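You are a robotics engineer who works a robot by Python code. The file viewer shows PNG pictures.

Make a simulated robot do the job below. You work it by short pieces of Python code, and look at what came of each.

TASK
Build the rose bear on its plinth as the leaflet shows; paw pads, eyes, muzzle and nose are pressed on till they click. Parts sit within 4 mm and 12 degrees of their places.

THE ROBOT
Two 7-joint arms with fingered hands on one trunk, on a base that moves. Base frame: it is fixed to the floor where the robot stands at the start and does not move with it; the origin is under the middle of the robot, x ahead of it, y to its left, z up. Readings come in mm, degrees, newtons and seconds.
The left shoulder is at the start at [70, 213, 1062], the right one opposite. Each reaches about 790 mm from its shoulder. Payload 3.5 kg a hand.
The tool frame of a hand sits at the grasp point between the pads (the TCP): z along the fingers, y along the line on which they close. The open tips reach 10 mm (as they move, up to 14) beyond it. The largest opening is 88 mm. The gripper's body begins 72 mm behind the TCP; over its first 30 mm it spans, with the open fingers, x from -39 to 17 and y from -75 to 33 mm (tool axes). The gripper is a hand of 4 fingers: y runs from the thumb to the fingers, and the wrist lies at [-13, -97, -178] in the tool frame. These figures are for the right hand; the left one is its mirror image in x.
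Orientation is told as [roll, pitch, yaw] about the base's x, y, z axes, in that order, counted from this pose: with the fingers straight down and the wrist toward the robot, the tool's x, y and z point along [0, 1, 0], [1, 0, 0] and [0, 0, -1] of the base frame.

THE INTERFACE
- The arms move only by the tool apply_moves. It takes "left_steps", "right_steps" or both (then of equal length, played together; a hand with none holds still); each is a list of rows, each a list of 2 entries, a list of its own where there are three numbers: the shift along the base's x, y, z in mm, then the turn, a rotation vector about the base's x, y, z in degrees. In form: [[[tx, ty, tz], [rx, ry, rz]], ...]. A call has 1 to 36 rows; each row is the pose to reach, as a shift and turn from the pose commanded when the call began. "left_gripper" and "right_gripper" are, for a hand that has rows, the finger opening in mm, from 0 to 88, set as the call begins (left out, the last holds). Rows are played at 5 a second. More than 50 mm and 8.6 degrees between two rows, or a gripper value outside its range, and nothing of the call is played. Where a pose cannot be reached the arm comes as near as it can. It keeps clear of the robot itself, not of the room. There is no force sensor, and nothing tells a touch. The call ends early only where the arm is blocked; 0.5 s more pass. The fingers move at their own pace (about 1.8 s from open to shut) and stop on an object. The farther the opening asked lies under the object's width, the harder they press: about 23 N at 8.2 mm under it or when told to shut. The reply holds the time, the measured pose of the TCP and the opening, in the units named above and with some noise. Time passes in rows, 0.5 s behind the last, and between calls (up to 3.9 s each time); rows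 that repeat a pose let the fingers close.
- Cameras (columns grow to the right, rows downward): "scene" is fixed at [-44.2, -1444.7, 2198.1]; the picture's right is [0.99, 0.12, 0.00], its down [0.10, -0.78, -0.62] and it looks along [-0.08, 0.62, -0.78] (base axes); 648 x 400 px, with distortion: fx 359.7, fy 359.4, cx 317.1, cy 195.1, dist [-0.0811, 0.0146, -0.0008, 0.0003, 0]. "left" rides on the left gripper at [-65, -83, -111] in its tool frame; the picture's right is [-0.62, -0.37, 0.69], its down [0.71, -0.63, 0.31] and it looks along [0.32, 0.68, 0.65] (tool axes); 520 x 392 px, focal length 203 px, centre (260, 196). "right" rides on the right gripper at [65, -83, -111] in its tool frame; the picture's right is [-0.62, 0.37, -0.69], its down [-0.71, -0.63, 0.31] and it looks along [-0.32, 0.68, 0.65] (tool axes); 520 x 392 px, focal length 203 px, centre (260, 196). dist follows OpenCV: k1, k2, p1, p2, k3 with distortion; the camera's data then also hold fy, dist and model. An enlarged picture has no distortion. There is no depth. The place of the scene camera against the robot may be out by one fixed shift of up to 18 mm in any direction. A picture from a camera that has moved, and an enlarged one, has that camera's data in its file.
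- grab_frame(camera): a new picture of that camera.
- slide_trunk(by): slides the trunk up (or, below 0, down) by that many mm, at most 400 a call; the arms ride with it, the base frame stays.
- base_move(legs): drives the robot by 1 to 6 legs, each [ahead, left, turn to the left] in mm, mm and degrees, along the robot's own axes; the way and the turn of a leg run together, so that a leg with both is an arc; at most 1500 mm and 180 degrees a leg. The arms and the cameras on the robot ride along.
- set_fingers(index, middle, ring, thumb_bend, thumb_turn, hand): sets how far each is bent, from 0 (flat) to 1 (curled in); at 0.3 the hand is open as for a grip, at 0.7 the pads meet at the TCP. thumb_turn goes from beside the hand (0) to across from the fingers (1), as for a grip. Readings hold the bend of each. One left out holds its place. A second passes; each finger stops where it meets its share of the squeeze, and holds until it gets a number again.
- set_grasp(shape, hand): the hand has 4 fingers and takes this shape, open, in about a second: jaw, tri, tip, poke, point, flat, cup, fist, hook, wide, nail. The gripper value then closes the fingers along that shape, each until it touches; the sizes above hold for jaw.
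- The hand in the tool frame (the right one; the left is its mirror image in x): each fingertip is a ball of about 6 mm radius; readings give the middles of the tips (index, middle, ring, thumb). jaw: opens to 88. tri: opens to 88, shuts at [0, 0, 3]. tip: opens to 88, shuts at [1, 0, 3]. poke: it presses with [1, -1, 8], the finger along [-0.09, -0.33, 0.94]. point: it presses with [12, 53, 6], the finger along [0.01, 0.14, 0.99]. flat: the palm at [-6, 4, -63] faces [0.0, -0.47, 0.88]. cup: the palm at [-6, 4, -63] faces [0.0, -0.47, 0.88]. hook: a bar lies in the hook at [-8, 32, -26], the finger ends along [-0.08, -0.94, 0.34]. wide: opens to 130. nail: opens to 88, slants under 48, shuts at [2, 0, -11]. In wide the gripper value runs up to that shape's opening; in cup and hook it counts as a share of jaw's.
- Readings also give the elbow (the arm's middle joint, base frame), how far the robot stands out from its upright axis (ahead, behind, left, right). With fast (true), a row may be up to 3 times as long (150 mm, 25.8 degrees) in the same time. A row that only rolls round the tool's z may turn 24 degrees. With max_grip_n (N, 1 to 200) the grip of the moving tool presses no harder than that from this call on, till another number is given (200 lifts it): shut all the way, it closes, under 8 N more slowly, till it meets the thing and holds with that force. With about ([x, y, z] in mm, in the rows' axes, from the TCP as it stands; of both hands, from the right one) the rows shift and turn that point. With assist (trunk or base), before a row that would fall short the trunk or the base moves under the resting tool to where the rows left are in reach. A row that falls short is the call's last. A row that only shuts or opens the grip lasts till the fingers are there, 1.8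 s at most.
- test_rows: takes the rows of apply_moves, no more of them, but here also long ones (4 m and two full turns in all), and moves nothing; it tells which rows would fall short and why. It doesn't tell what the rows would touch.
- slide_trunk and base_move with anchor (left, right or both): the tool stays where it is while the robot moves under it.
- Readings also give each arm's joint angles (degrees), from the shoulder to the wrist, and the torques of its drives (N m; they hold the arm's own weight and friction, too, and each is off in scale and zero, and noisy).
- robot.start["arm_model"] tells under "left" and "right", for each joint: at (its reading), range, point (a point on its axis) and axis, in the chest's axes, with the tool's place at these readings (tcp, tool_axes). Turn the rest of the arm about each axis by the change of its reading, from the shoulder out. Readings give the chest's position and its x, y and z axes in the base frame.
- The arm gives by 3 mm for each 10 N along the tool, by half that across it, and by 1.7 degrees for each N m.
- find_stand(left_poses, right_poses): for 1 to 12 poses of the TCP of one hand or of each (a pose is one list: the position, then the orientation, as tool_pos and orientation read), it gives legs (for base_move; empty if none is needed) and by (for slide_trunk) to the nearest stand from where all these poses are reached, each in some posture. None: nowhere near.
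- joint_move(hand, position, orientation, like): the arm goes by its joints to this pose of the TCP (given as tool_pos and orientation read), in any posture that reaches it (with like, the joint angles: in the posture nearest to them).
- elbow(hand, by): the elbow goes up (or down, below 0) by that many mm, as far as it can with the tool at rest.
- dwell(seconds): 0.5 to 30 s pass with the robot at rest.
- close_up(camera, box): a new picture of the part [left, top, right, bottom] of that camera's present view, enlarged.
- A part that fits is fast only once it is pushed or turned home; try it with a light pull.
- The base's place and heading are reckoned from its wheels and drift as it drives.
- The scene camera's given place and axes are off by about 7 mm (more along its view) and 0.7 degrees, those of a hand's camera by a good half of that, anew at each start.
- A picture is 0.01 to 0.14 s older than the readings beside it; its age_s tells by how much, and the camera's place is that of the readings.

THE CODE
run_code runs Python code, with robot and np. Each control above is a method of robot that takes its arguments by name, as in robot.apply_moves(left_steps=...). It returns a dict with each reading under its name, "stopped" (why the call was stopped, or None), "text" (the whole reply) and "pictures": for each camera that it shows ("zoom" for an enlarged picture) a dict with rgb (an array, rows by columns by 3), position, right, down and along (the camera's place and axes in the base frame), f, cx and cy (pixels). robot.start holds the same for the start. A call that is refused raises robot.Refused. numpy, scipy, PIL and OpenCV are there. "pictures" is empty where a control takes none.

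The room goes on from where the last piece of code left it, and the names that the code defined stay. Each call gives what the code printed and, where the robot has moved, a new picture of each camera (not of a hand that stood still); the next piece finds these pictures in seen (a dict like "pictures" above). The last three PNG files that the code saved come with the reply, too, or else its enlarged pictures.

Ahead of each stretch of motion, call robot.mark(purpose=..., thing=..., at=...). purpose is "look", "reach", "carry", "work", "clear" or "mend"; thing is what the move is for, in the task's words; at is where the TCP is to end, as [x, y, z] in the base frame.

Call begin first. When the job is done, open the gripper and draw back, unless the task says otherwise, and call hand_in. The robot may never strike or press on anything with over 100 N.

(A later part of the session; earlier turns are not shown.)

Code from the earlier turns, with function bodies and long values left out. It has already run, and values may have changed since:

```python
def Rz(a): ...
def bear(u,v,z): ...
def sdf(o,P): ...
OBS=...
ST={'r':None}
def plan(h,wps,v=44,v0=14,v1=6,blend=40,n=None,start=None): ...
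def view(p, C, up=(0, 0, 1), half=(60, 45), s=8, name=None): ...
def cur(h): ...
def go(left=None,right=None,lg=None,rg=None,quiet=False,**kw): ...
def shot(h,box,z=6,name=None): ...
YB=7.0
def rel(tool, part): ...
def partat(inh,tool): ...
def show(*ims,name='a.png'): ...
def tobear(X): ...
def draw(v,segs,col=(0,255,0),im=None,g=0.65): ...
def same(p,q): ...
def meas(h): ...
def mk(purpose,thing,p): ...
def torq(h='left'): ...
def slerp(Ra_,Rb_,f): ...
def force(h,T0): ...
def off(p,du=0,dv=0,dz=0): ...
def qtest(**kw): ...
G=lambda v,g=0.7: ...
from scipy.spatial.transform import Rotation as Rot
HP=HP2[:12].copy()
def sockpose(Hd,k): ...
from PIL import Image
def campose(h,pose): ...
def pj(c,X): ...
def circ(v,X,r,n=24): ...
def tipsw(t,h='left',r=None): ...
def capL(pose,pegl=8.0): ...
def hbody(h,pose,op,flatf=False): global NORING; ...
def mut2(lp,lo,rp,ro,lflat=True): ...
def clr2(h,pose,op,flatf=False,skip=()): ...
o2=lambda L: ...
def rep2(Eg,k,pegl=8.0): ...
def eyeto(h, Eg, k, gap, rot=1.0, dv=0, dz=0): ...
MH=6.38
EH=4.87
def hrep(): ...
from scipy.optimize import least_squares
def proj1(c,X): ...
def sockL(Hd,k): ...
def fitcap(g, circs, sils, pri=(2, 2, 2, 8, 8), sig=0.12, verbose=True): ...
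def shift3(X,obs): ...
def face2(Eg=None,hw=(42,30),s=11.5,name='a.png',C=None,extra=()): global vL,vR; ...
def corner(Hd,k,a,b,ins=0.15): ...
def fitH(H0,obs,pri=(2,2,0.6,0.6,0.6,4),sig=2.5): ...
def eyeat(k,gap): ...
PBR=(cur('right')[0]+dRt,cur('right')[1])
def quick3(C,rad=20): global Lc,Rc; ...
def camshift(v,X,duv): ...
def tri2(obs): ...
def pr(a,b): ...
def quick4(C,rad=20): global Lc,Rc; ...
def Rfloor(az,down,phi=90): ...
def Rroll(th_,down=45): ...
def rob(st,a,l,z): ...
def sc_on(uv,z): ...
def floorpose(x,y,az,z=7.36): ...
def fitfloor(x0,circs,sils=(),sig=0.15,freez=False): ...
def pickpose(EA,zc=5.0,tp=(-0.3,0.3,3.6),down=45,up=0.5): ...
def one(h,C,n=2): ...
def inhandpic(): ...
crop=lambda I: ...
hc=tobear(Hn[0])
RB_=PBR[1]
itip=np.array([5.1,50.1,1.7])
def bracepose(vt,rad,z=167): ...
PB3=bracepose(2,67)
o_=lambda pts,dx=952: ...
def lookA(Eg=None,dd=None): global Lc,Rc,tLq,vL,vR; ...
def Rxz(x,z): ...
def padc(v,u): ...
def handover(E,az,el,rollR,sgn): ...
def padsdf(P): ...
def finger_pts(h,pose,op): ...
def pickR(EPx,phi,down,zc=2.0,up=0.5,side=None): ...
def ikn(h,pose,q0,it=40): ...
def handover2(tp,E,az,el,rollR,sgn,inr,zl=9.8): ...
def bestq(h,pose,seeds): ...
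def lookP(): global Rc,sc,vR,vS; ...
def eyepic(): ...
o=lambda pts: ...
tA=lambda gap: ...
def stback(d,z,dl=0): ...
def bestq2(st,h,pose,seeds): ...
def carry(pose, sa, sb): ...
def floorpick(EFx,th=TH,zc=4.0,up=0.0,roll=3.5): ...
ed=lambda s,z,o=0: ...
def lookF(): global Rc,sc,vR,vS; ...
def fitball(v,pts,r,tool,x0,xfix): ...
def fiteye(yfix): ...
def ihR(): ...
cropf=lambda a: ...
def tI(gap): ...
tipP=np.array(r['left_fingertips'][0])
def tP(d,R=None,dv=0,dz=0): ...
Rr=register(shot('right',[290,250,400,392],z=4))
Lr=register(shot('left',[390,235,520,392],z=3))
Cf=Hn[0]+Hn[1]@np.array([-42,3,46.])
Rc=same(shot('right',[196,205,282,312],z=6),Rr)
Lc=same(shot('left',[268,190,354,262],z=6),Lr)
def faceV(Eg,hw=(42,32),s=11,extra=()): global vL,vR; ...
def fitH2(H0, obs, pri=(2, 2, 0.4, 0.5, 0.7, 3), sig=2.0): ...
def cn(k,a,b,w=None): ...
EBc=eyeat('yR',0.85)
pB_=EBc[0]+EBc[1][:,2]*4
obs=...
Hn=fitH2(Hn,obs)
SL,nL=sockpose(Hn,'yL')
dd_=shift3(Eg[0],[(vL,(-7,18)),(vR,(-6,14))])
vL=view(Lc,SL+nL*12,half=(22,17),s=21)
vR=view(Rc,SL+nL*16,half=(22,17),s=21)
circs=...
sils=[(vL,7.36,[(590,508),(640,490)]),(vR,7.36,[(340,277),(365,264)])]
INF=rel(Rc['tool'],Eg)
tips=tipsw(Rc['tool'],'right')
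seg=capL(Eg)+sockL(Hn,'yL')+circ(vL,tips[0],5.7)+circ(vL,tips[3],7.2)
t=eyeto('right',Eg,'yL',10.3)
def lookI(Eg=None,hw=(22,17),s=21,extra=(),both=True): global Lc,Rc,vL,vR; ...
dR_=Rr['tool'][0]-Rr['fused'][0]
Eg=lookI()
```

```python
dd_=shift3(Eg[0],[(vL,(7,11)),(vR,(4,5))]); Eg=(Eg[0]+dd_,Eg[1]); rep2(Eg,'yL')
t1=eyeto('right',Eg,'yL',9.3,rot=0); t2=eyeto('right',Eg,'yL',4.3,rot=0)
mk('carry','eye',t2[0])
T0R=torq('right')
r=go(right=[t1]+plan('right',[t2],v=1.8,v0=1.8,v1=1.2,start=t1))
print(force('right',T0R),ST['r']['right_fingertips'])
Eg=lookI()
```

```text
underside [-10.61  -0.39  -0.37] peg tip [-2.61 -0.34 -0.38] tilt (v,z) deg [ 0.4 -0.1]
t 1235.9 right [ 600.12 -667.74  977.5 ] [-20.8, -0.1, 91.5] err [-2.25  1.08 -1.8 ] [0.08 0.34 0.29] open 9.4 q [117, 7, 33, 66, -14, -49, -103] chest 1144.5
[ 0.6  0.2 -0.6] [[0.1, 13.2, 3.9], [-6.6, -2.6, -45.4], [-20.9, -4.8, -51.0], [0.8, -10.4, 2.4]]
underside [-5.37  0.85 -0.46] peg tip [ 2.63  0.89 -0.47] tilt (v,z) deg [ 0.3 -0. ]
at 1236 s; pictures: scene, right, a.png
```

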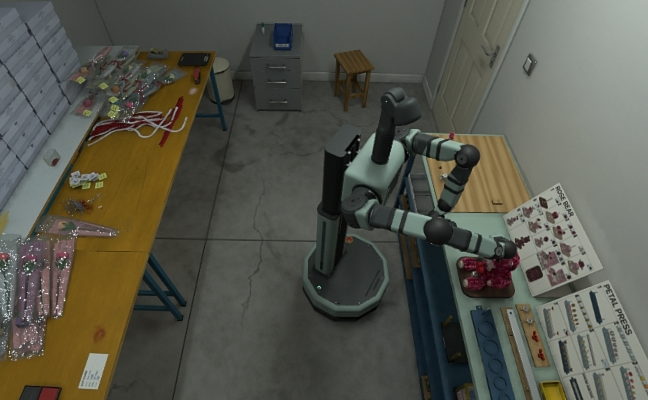

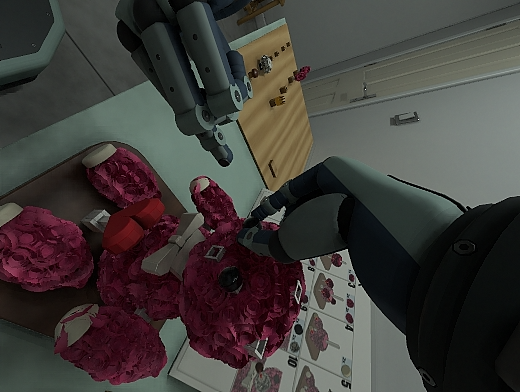

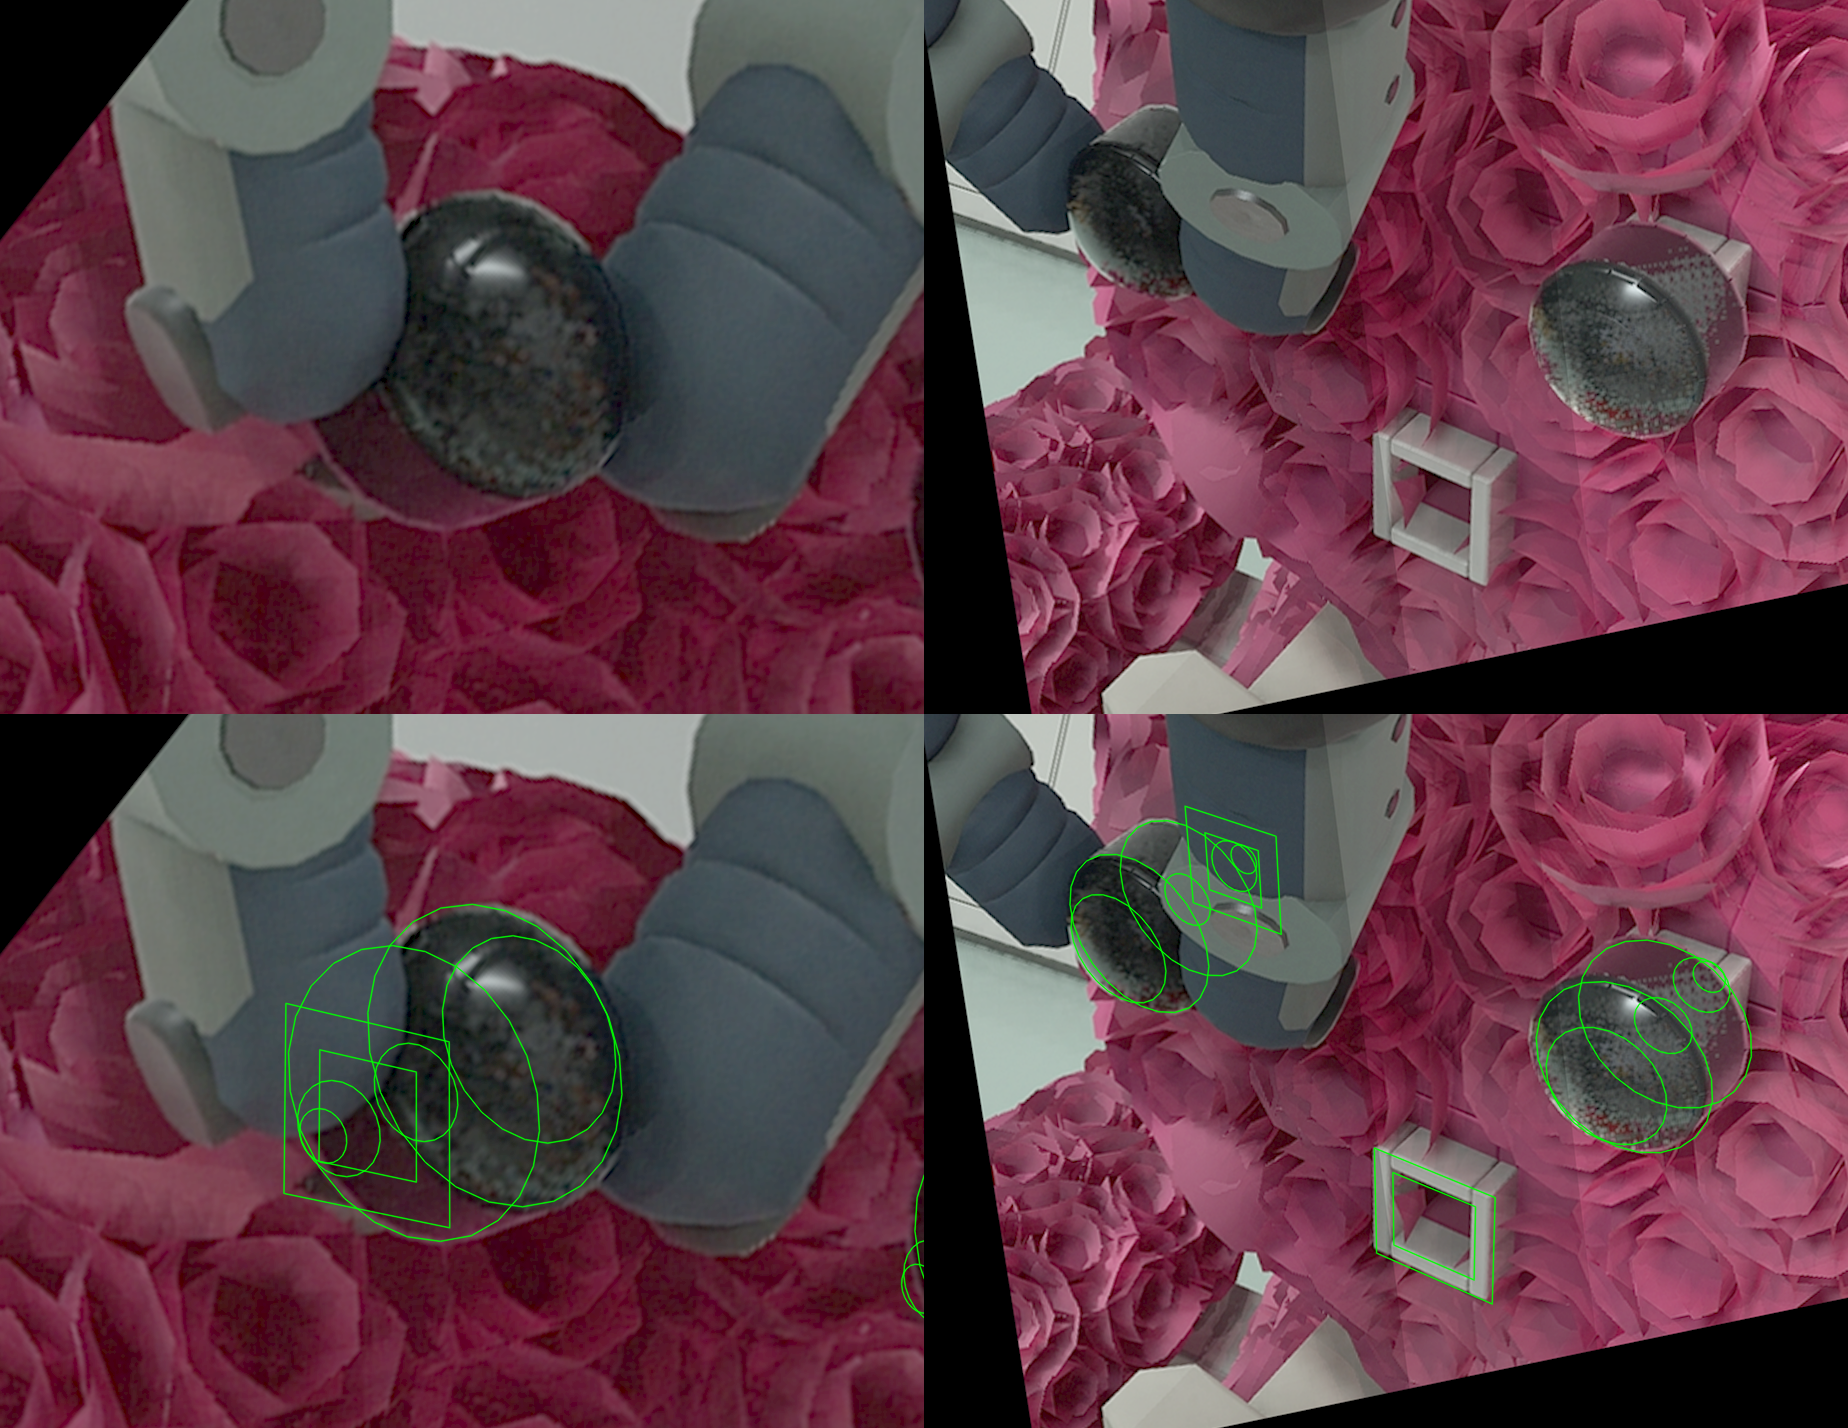

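```python
dd_=shift3(Eg[0],[(vL,(5,2)),(vR,(2,2))]); Eg=(Eg[0]+dd_,Eg[1]); rep2(Eg,'yL')
t2=eyeto('right',Eg,'yL',3.9,rot=0); c=cur('right'); print(np.round((t2[0]-c[0])@Hn[1],2))
def mutP(lp,rp):
    A,ra=hbody('left',lp,0,False); keep_=[i for i in range(len(A)) if i not in (15,16)]; A=A[keep_]; ra=ra[keep_]
    B_,rb=hbody('right',rp,11); B_=B_.copy(); B_[0]=rp[0]+rp[1]@np.array([0,13,4.]); rb=rb.copy(); rb[0]=5.7
    d=np.linalg.norm(A[:,None]-B_[None],axis=2)-ra[:,None]-rb[None]; i,j=np.unravel_index(d.argmin(),d.shape); return round(float(d.min()),1),int(i),int(j)
print([mutP(tP(d),t2) for d in (25,20,17)])
LS=tP(25); pL=plan('left',[tP(40,dv=2,dz=-1),LS],v=12,v0=8,v1=3); n=len(pL)
ok,tx=qtest(left=pL+[tP(17)]); print(ok,tx,n)
if ok:
    mk('reach','eye (push it in with the forefinger)',LS[0])
    r=go(left=pL,right=plan('right',[t2],n=n))
    print(force('right',T0R),ST['r']['right_fingertips'],ST['r']['left_fingertips'])
    dL_=Lr['tool'][0]-Lr['fused'][0]
    def lookJ(Eg=None,s=12,hw=(38.5,29.7)):
        global Lc,Rc,vL,vR,tipLw
        u,v_,_=pj(campose('left',meas('left')),Cf); Lc=shot('left',[int(u-55),int(v_-45),int(u+55),int(v_+45)],z=6); Lc['position']=Lc['position']+dL_; Lc['tool']=(Lc['tool'][0]+dL_,Lc['tool'][1])
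        Rc=shot('right',[196,190,282,312],z=6); Rc['position']=Rc['position']+dR_; Rc['tool']=(Rc['tool'][0]+dR_,Rc['tool'][1])
        if Eg is None: Eg=partat(INF,Rc['tool'])
        rep2(Eg,'yL'); tipLw=Lc['tool'][0]+Lc['tool'][1]@tipP; print('finger',np.round((tipLw-SL)@Hn[1],2))
        Cq=Cf+Hn[1]@np.array([-4,4,2.])
        vL=view(Lc,Cq,half=hw,s=s); vR=view(Rc,Cq,half=hw,s=s); seg=capL(Eg)+sockL(Hn,'yL')+sockL(Hn,'m')+capL(eyeat('yR',0.85))
        Image.fromarray(np.vstack([np.hstack([G(vL,0.5),G(vR,0.55)]),np.hstack([draw(vL,seg+circ(vL,tipLw,5.7),g=0.5),draw(vR,seg+circ(vR,tipLw,5.7),g=0.55)])])).save('a.png')
        return Eg
    Eg=lookJ()
```

```text
underside [-5.43  0.61 -0.54] peg tip [ 2.57  0.65 -0.54] tilt (v,z) deg [ 0.3 -0. ]
[ 1.53 -0.61  0.54]
[(10.2, 0, 0), (6.1, 0, 0), (3.9, 0, 0)]
True test: every row is in reach 5
t 1237.2 left [ 583.52 -662.23  976.6 ] [90.1, -2.2, -97.5] err [-0.77 -0.98  0.8 ] [-0.21 -0.08  0.19] open 0.2 q [119, -10, 20, 112, -17, 84, -118] chest 1144.5
t 1237.2 right [ 604.12 -667.57  980.8 ] [-20.9, -0.1, 91.5] err [0.19 1.79 0.95] [0.08 0.24 0.29] open 9.4 q [117, 7, 33, 65, -14, -49, -103] chest 1144.5
[ 0.1  0.1 -0.3] [[0.1, 13.2, 3.9], [-6.6, -2.6, -45.4], [-20.9, -4.8, -51.0], [0.8, -10.4, 2.4]] [[-2.1, 0.0, 1.3], [7.4, -2.9, -40.1], [20.5, -6.3, -46.1], [-5.4, -3.1, -34.0]]
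underside [-2.06  0.94  1.17] peg tip [5.94 0.98 1.18] tilt (v,z) deg [0.3 0. ]
finger [-25.5    0.26  -0.68]
at 1237 s; pictures: scene, left, a.png
```

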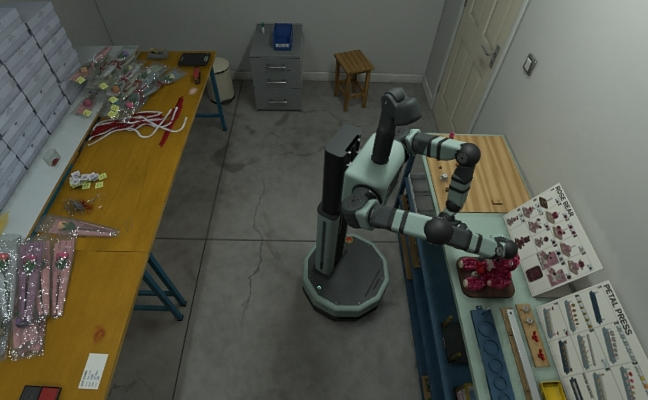

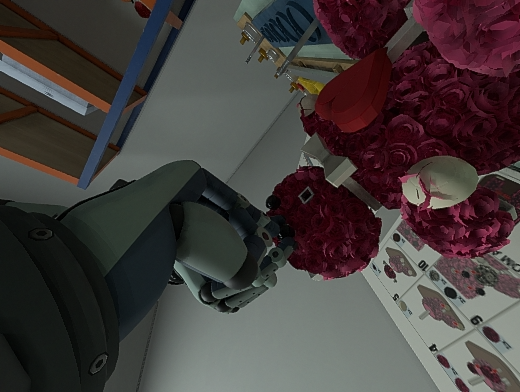

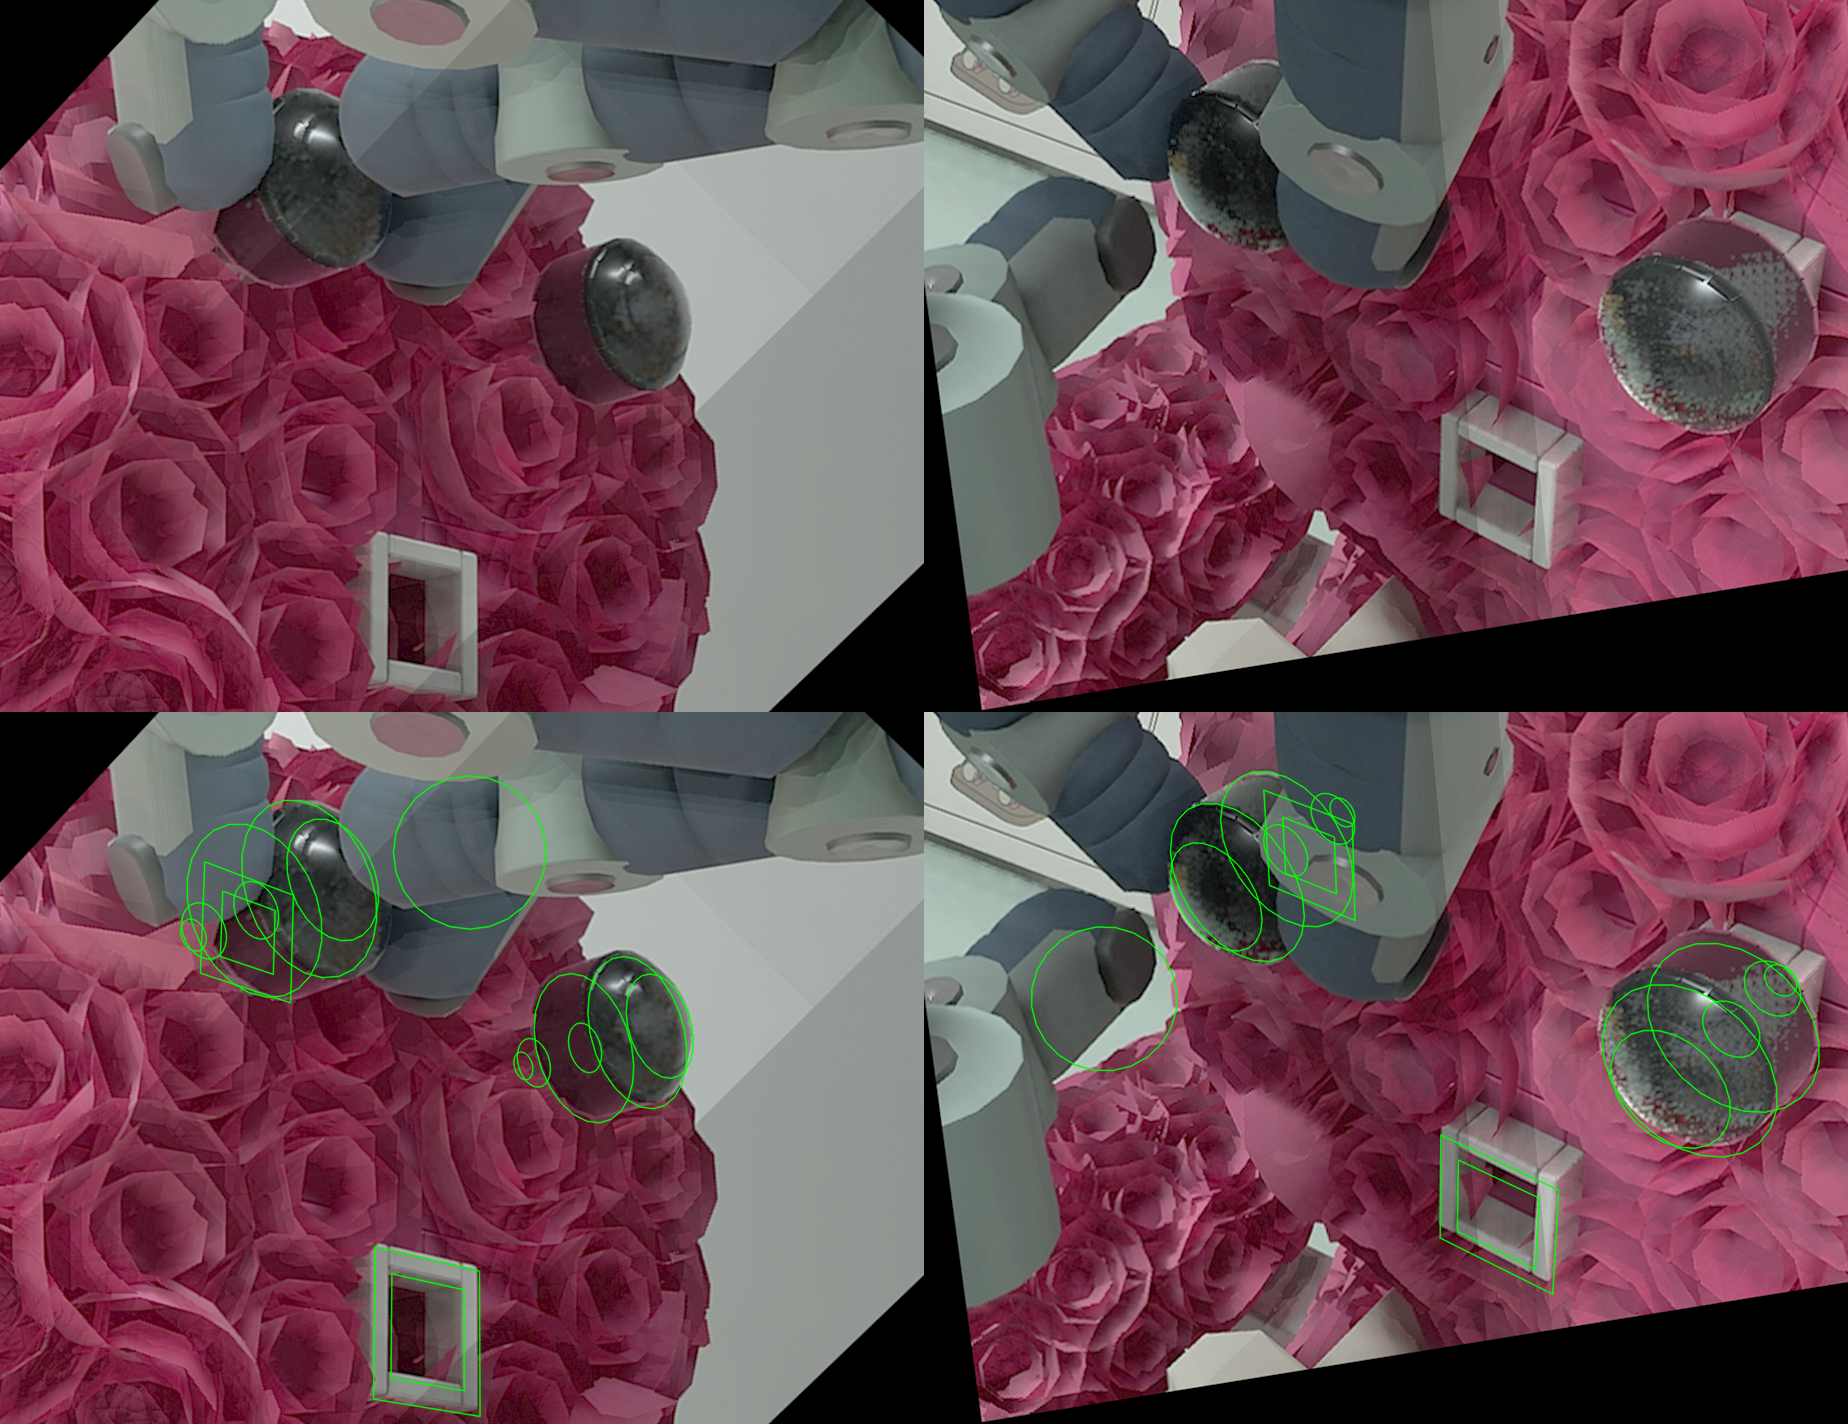

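```python
dd_=shift3(Eg[0],[(vL,(12,7)),(vR,(2,14))]); Eg=(Eg[0]+dd_,Eg[1]); rep2(Eg,'yL')
vL=camshift(vL,Cf,(-2,-5)); vR=camshift(vR,Cf,(-2,-14))
Lc['position']=vL['position']; Rc['position']=vR['position']
df=shift3(tipLw,[(vL,(-53,-13)),(vR,(-17,-30))]); Tf=tipLw+df; print(np.round((Tf-SL)@Hn[1],2))
vL=view(Lc,SL+nL*14,half=(22,17),s=21); vR=view(Rc,SL+nL*16,half=(22,17),s=21); seg=capL(Eg)+sockL(Hn,'yL')
Image.fromarray(np.vstack([np.hstack([G(vL,0.5),G(vR,0.55)]),np.hstack([draw(vL,seg+circ(vL,Tf,5.7),g=0.5),draw(vR,seg+circ(vR,Tf,5.7),g=0.55)])])).save('a.png')
```

```text
underside [-2.78  0.22  0.52] peg tip [5.22 0.27 0.52] tilt (v,z) deg [0.3 0. ]
[-23.46   3.55  -0.18]
at 1237 s; pictures: a.png
```

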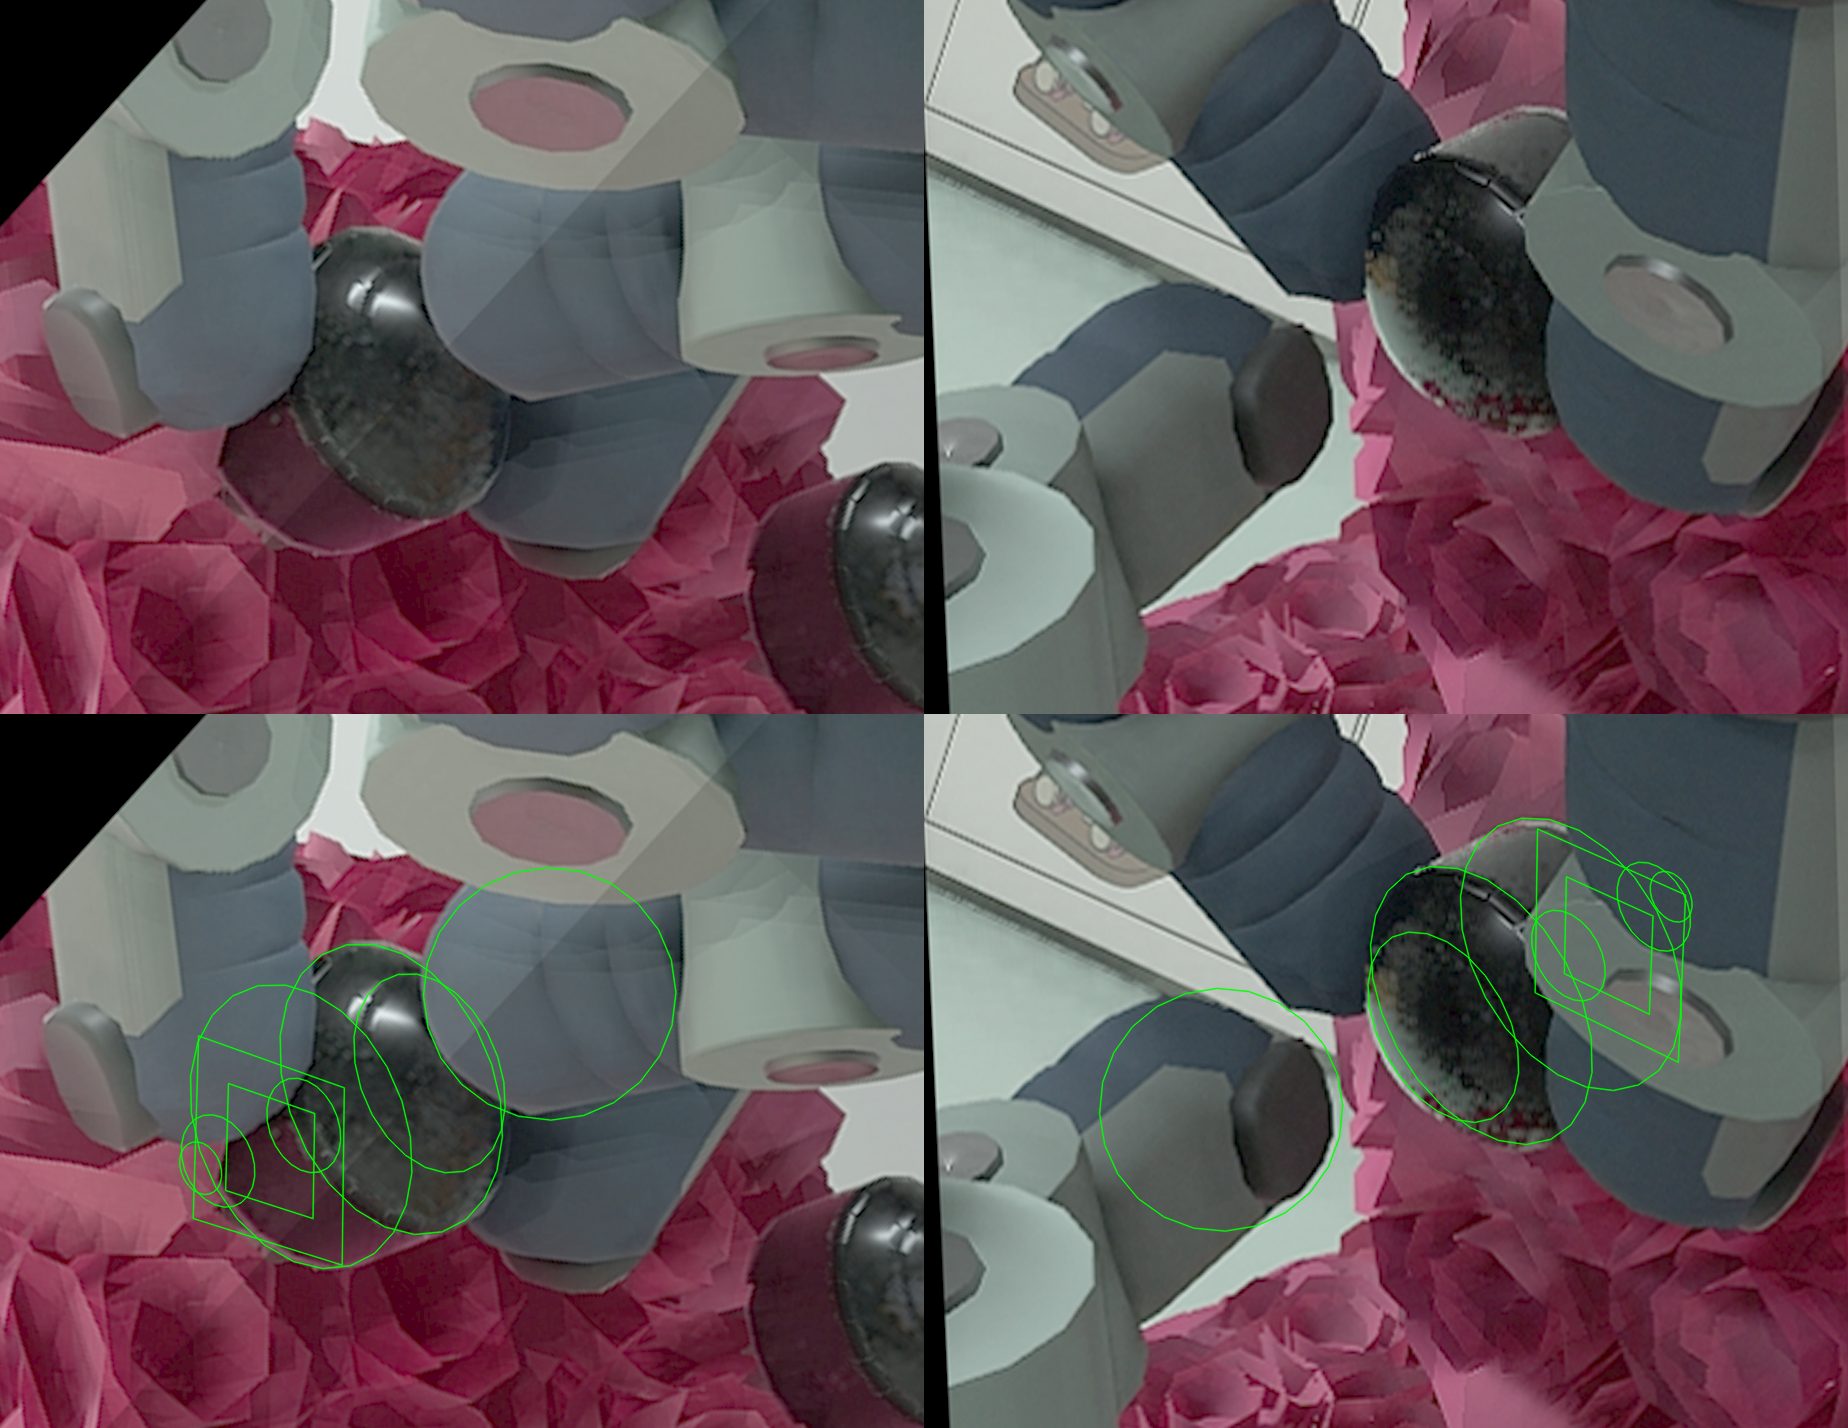

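```python
tipP=Lc['tool'][1].T@(Tf-(Lc['tool'][0]+(vL['position']-campose('left',Lc['tool'])['position'])*0)); print(np.round(tipP,2))
c=cur('left'); dT=lambda d,dv=0,dz=0: (c[0]+(SL+nL*d+Hn[1][:,1]*dv+Hn[1][:,2]*dz-Tf),c[1])
T0L=torq('left'); T0R=torq('right')
mk('work','eye (push it in with the forefinger)',dT(18.6)[0])
r=go(left=[dT(22.5,1.5),dT(21.2,0.2),dT(20,0.1),dT(19.2,0.1),dT(18.7,0.1)])
print(force('left',T0L),force('right',T0R),ST['r']['left_fingertips'],ST['r']['right_fingertips'])
Eg=lookJ(Eg)
```

```text
[-1.79  1.25  3.99]
t 1238.3 left [ 589.06 -664.63  975.6 ] [90.0, -2.0, -97.7] err [-0.14 -0.15 -0.45] [ 0.    0.   -0.01] open 0.2 q [119, -10, 20, 111, -17, 83, -118] chest 1144.5
[ 1.3 -2.4 -2.1] [-1.3 -0.5  1.5] [[-2.1, 0.0, 1.3], [7.4, -2.9, -40.1], [20.5, -6.3, -46.1], [-5.4, -3.1, -34.0]] [[0.1, 13.2, 3.9], [-6.6, -2.6, -45.4], [-20.9, -4.8, -51.0], [0.6, -9.8, 3.5]]
underside [-2.78  0.22  0.52] peg tip [5.22 0.27 0.52] tilt (v,z) deg [0.3 0. ]
finger [-18.85   0.25  -0.2 ]
at 1238 s; pictures: scene, left, a.png
```

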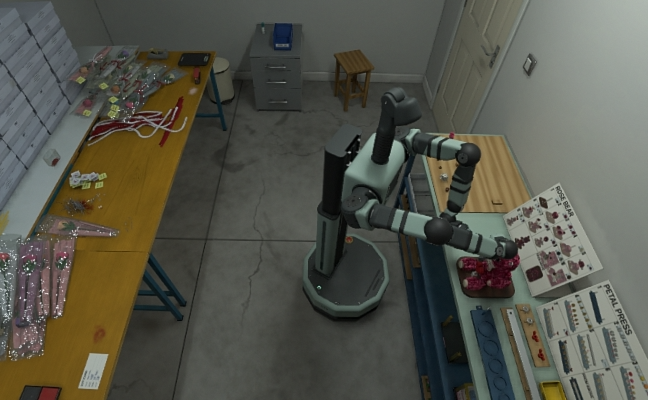

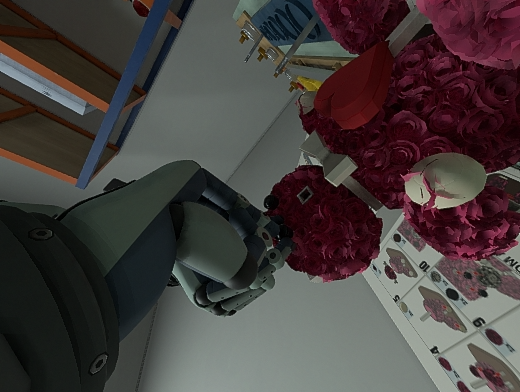

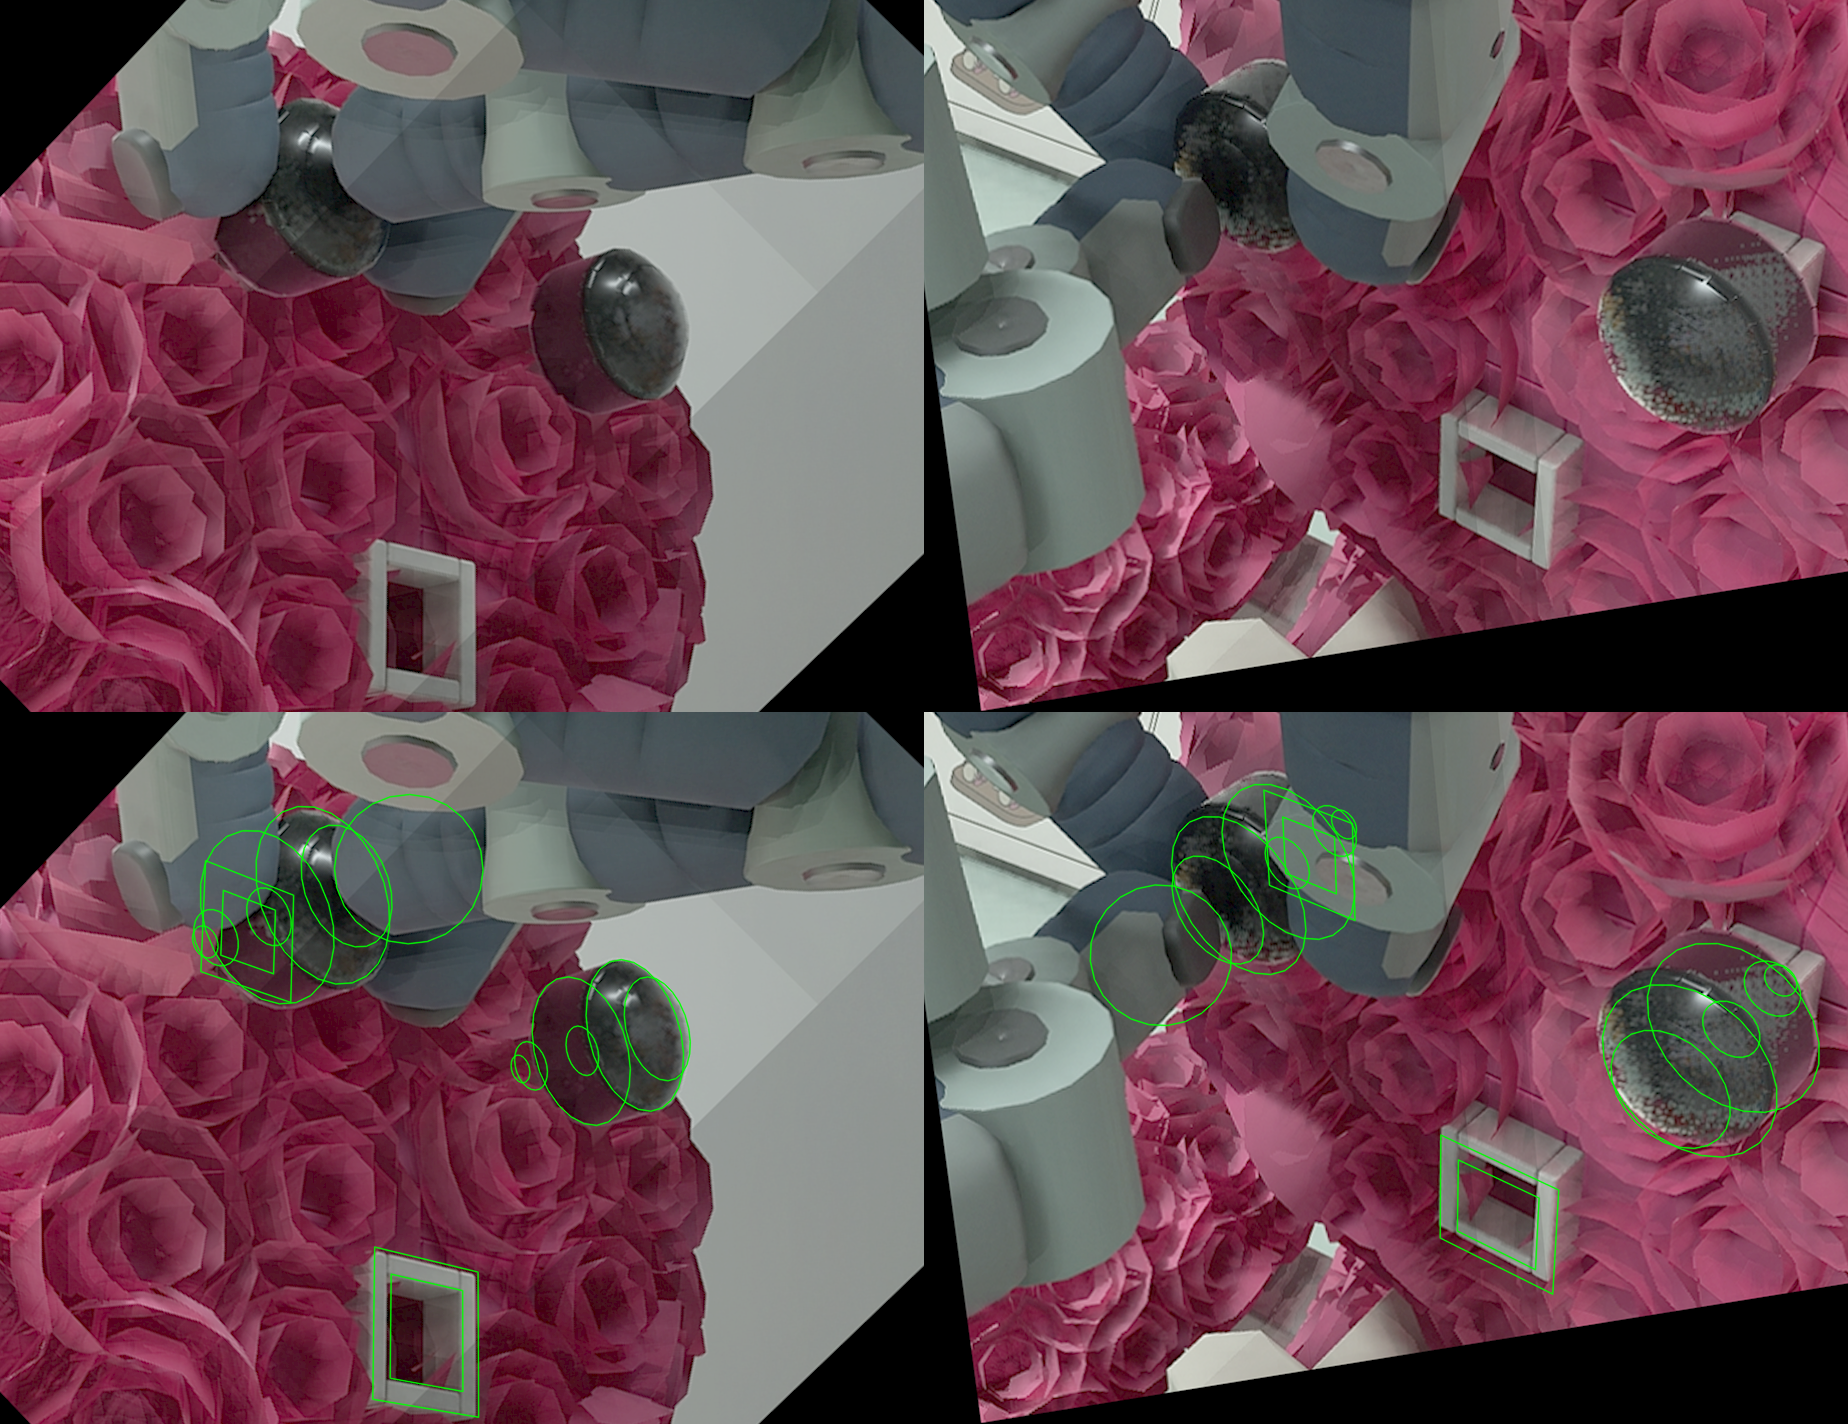

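```python
mk('clear','eye',cur('right')[0])
r=go(right=[cur('right')],rg=24,max_grip_n=15)
Eg=(Eg[0]-nL*0.5,Eg[1])
Eg=lookJ(Eg)
```

```text
t 1239.8 right [ 604.11 -667.47  980.7 ] [-20.8, -0.1, 91.5] err [0.19 1.89 0.85] [0.08 0.34 0.29] open 21.7 q [117, 7, 33, 65, -14, -49, -103] chest 1144.5
underside [-2.28  0.22  0.52] peg tip [5.72 0.27 0.52] tilt (v,z) deg [0.3 0. ]
finger [-18.92   0.29  -0.23]
at 1240 s; pictures: scene, right, a.png
```

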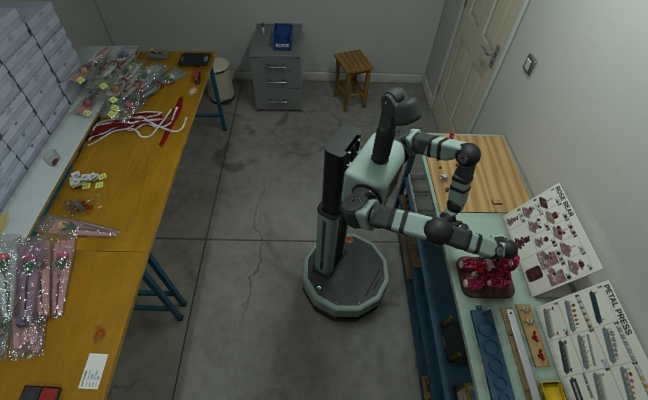

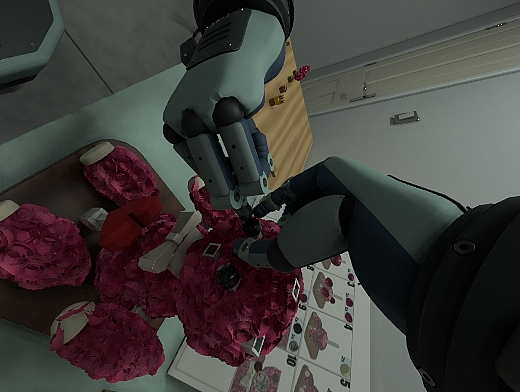

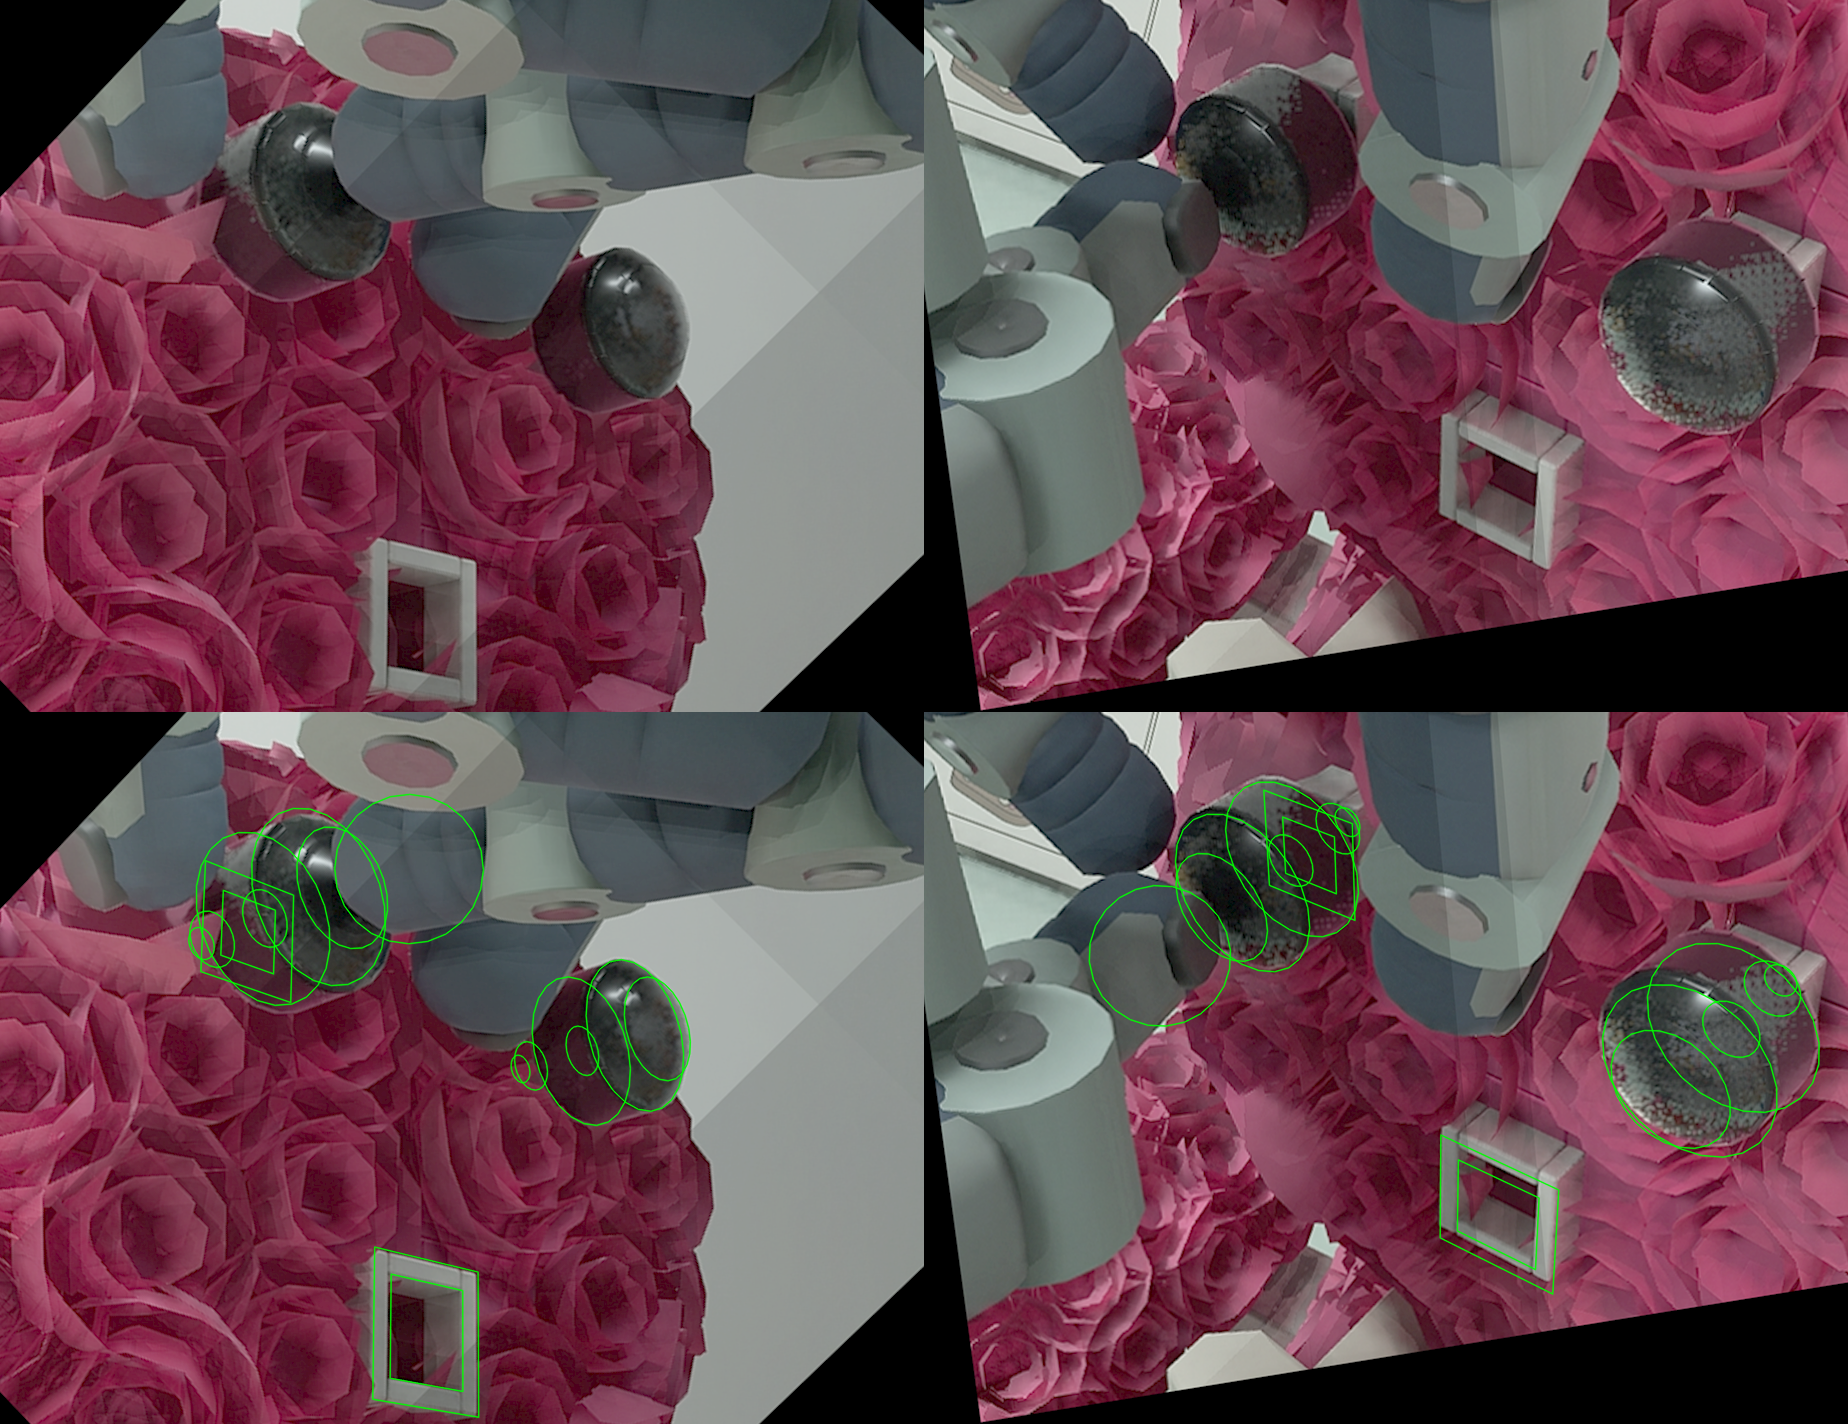

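```python
print(hc,itip,tobear(OBS['head'][1]),OBS['leaflet'])
itipT=np.array([0.1,49.4,2.3])
def brace2(vt,rad,z=170,R=None):
    R=RB_ if R is None else R
    ut=hc[0]+np.sqrt(rad**2-(vt-hc[1])**2); return (bear(ut,vt,z)-R@itipT+Rz(YB)@np.array([3.3,0,0.8]),R)
for vt in (2,10,16,20):
    t=brace2(vt,67); m,q=bestq('right',t,[(106,-3,33,36,0,-47,-75),(100,10,45,40,17,-47,-90)])
    P,rr=hbody('right',t,88); print(vt,np.round(tobear(t[0]+t[1]@itipT)),round(m),None if q is None else np.round(q),{k:round(float((sdf(OBS[k],P)-rr).min()),1) for k in ('head','leaflet','earsR','earsL')},np.round(sdf(OBS['head'],P)-rr).astype(int).tolist())
print(np.round(tobear(PB3[0]+PB3[1]@itip),1))
```

```text
[ -1.71   0.12 119.41] [ 5.1 50.1  1.7] [  4.5  -0.5 163. ] ('box', array([ 903.53, -773.02,  919.94]), (450, 152, 3), array([[ 0.12, -0.49,  0.87],
       [-0.99, -0.06,  0.11],
       [ 0.  , -0.87, -0.49]]))
2 [ 69.   2. 171.] 17 [101.  -6.  32.  25.  -1. -54. -74.] {'head': 6.3, 'leaflet': 165.9, 'earsR': 6.7, 'earsL': 46.6} [6, 9, 12, 16, 22, 30, 25, 30, 37, 19, 29, 39, 45, 19, 19, 10, 12, 9, 16, 26, 35, 51, 73, 119, 75, 7, 7, 18, 20]
10 [ 68.  10. 171.] 17 [102.  -6.  33.  29.  -0. -51. -74.] {'head': 1.7, 'leaflet': 166.3, 'earsR': 0.8, 'earsL': 42.5} [7, 10, 12, 16, 22, 29, 24, 29, 36, 16, 28, 38, 43, 16, 16, 2, 5, 4, 11, 23, 33, 48, 70, 117, 74, 4, 3, 15, 16]
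16 [ 67.  16. 171.] 18 [103.  -5.  40.  30.  12. -49. -85.] {'head': -4.2, 'leaflet': 167.2, 'earsR': -0.9, 'earsL': 39.4} [7, 10, 13, 17, 22, 29, 24, 29, 35, 14, 26, 36, 42, 14, 14, -4, 0, 0, 8, 21, 32, 46, 68, 115, 74, 3, 1, 13, 13]
20 [ 66.  20. 171.] 18 [104.  -5.  42.  32.  13. -48. -85.] {'head': -8.0, 'leaflet': 168.0, 'earsR': -0.9, 'earsL': 37.3} [7, 10, 13, 17, 22, 29, 24, 28, 34, 13, 25, 36, 41, 13, 13, -8, -4, -3, 7, 20, 31, 45, 67, 114, 74, 2, -1, 11, 11]
[ 68.6   2.  167.8]
at 1240 s; pictures: none, as the robot has not moved
```

```python
cr_=cur('right'); PB4=brace2(6,67)
U1=(cr_[0]+nL*7+[0,0,14],cr_[1]); U2=(cr_[0]+nL*16+Hn[1][:,1]*-8+[0,0,45],cr_[1])
pa=plan('right',[U1,U2],v=18,v0=5,v1=10)
wR=[(bear(-45,-70,232),slerp(cr_[1],RB_,0.6)),off(PBR,-25,-62,22),off(PBR,0,-30,5),off(PB4,3,-20,0),PB4]
pb=plan('right',wR,start=U2,v1=4)
print([clr2('right',p,24) for p in pa]); print([clr2('right',p,88) for p in pb]); print([mutP(cur('left'),p)[0] for p in pa],[mut2(cur('left'),0,p,88,False)[0] for p in pb])
print(qtest(right=pa+pb))
```

```text
[(-0.5, 'head'), (8.6, 'head'), (19.1, 'head'), (29.5, 'head'), (35.9, 'head')]
[(46.4, 'head'), (37.3, 'head'), (25.4, 'head'), (18.1, 'head'), (10.3, 'head'), (17.4, 'head'), (20.7, 'head'), (11.9, 'head'), (7.9, 'head'), (6.6, 'earsR'), (3.5, 'earsR')]
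[5.5, 10.6, 19.6, 23.1, 25.1] [30.4, 33.5, 39.3, 54.8, 76.3, 107.6, 107.1, 76.6, 60.6, 54.1, 51.9]
(False, 'test: right hand would fall short: row 12, 13 (row 12: the arm is stretched; short by 5.0 mm and 0.0 degrees;')
at 1240 s; pictures: scene
```

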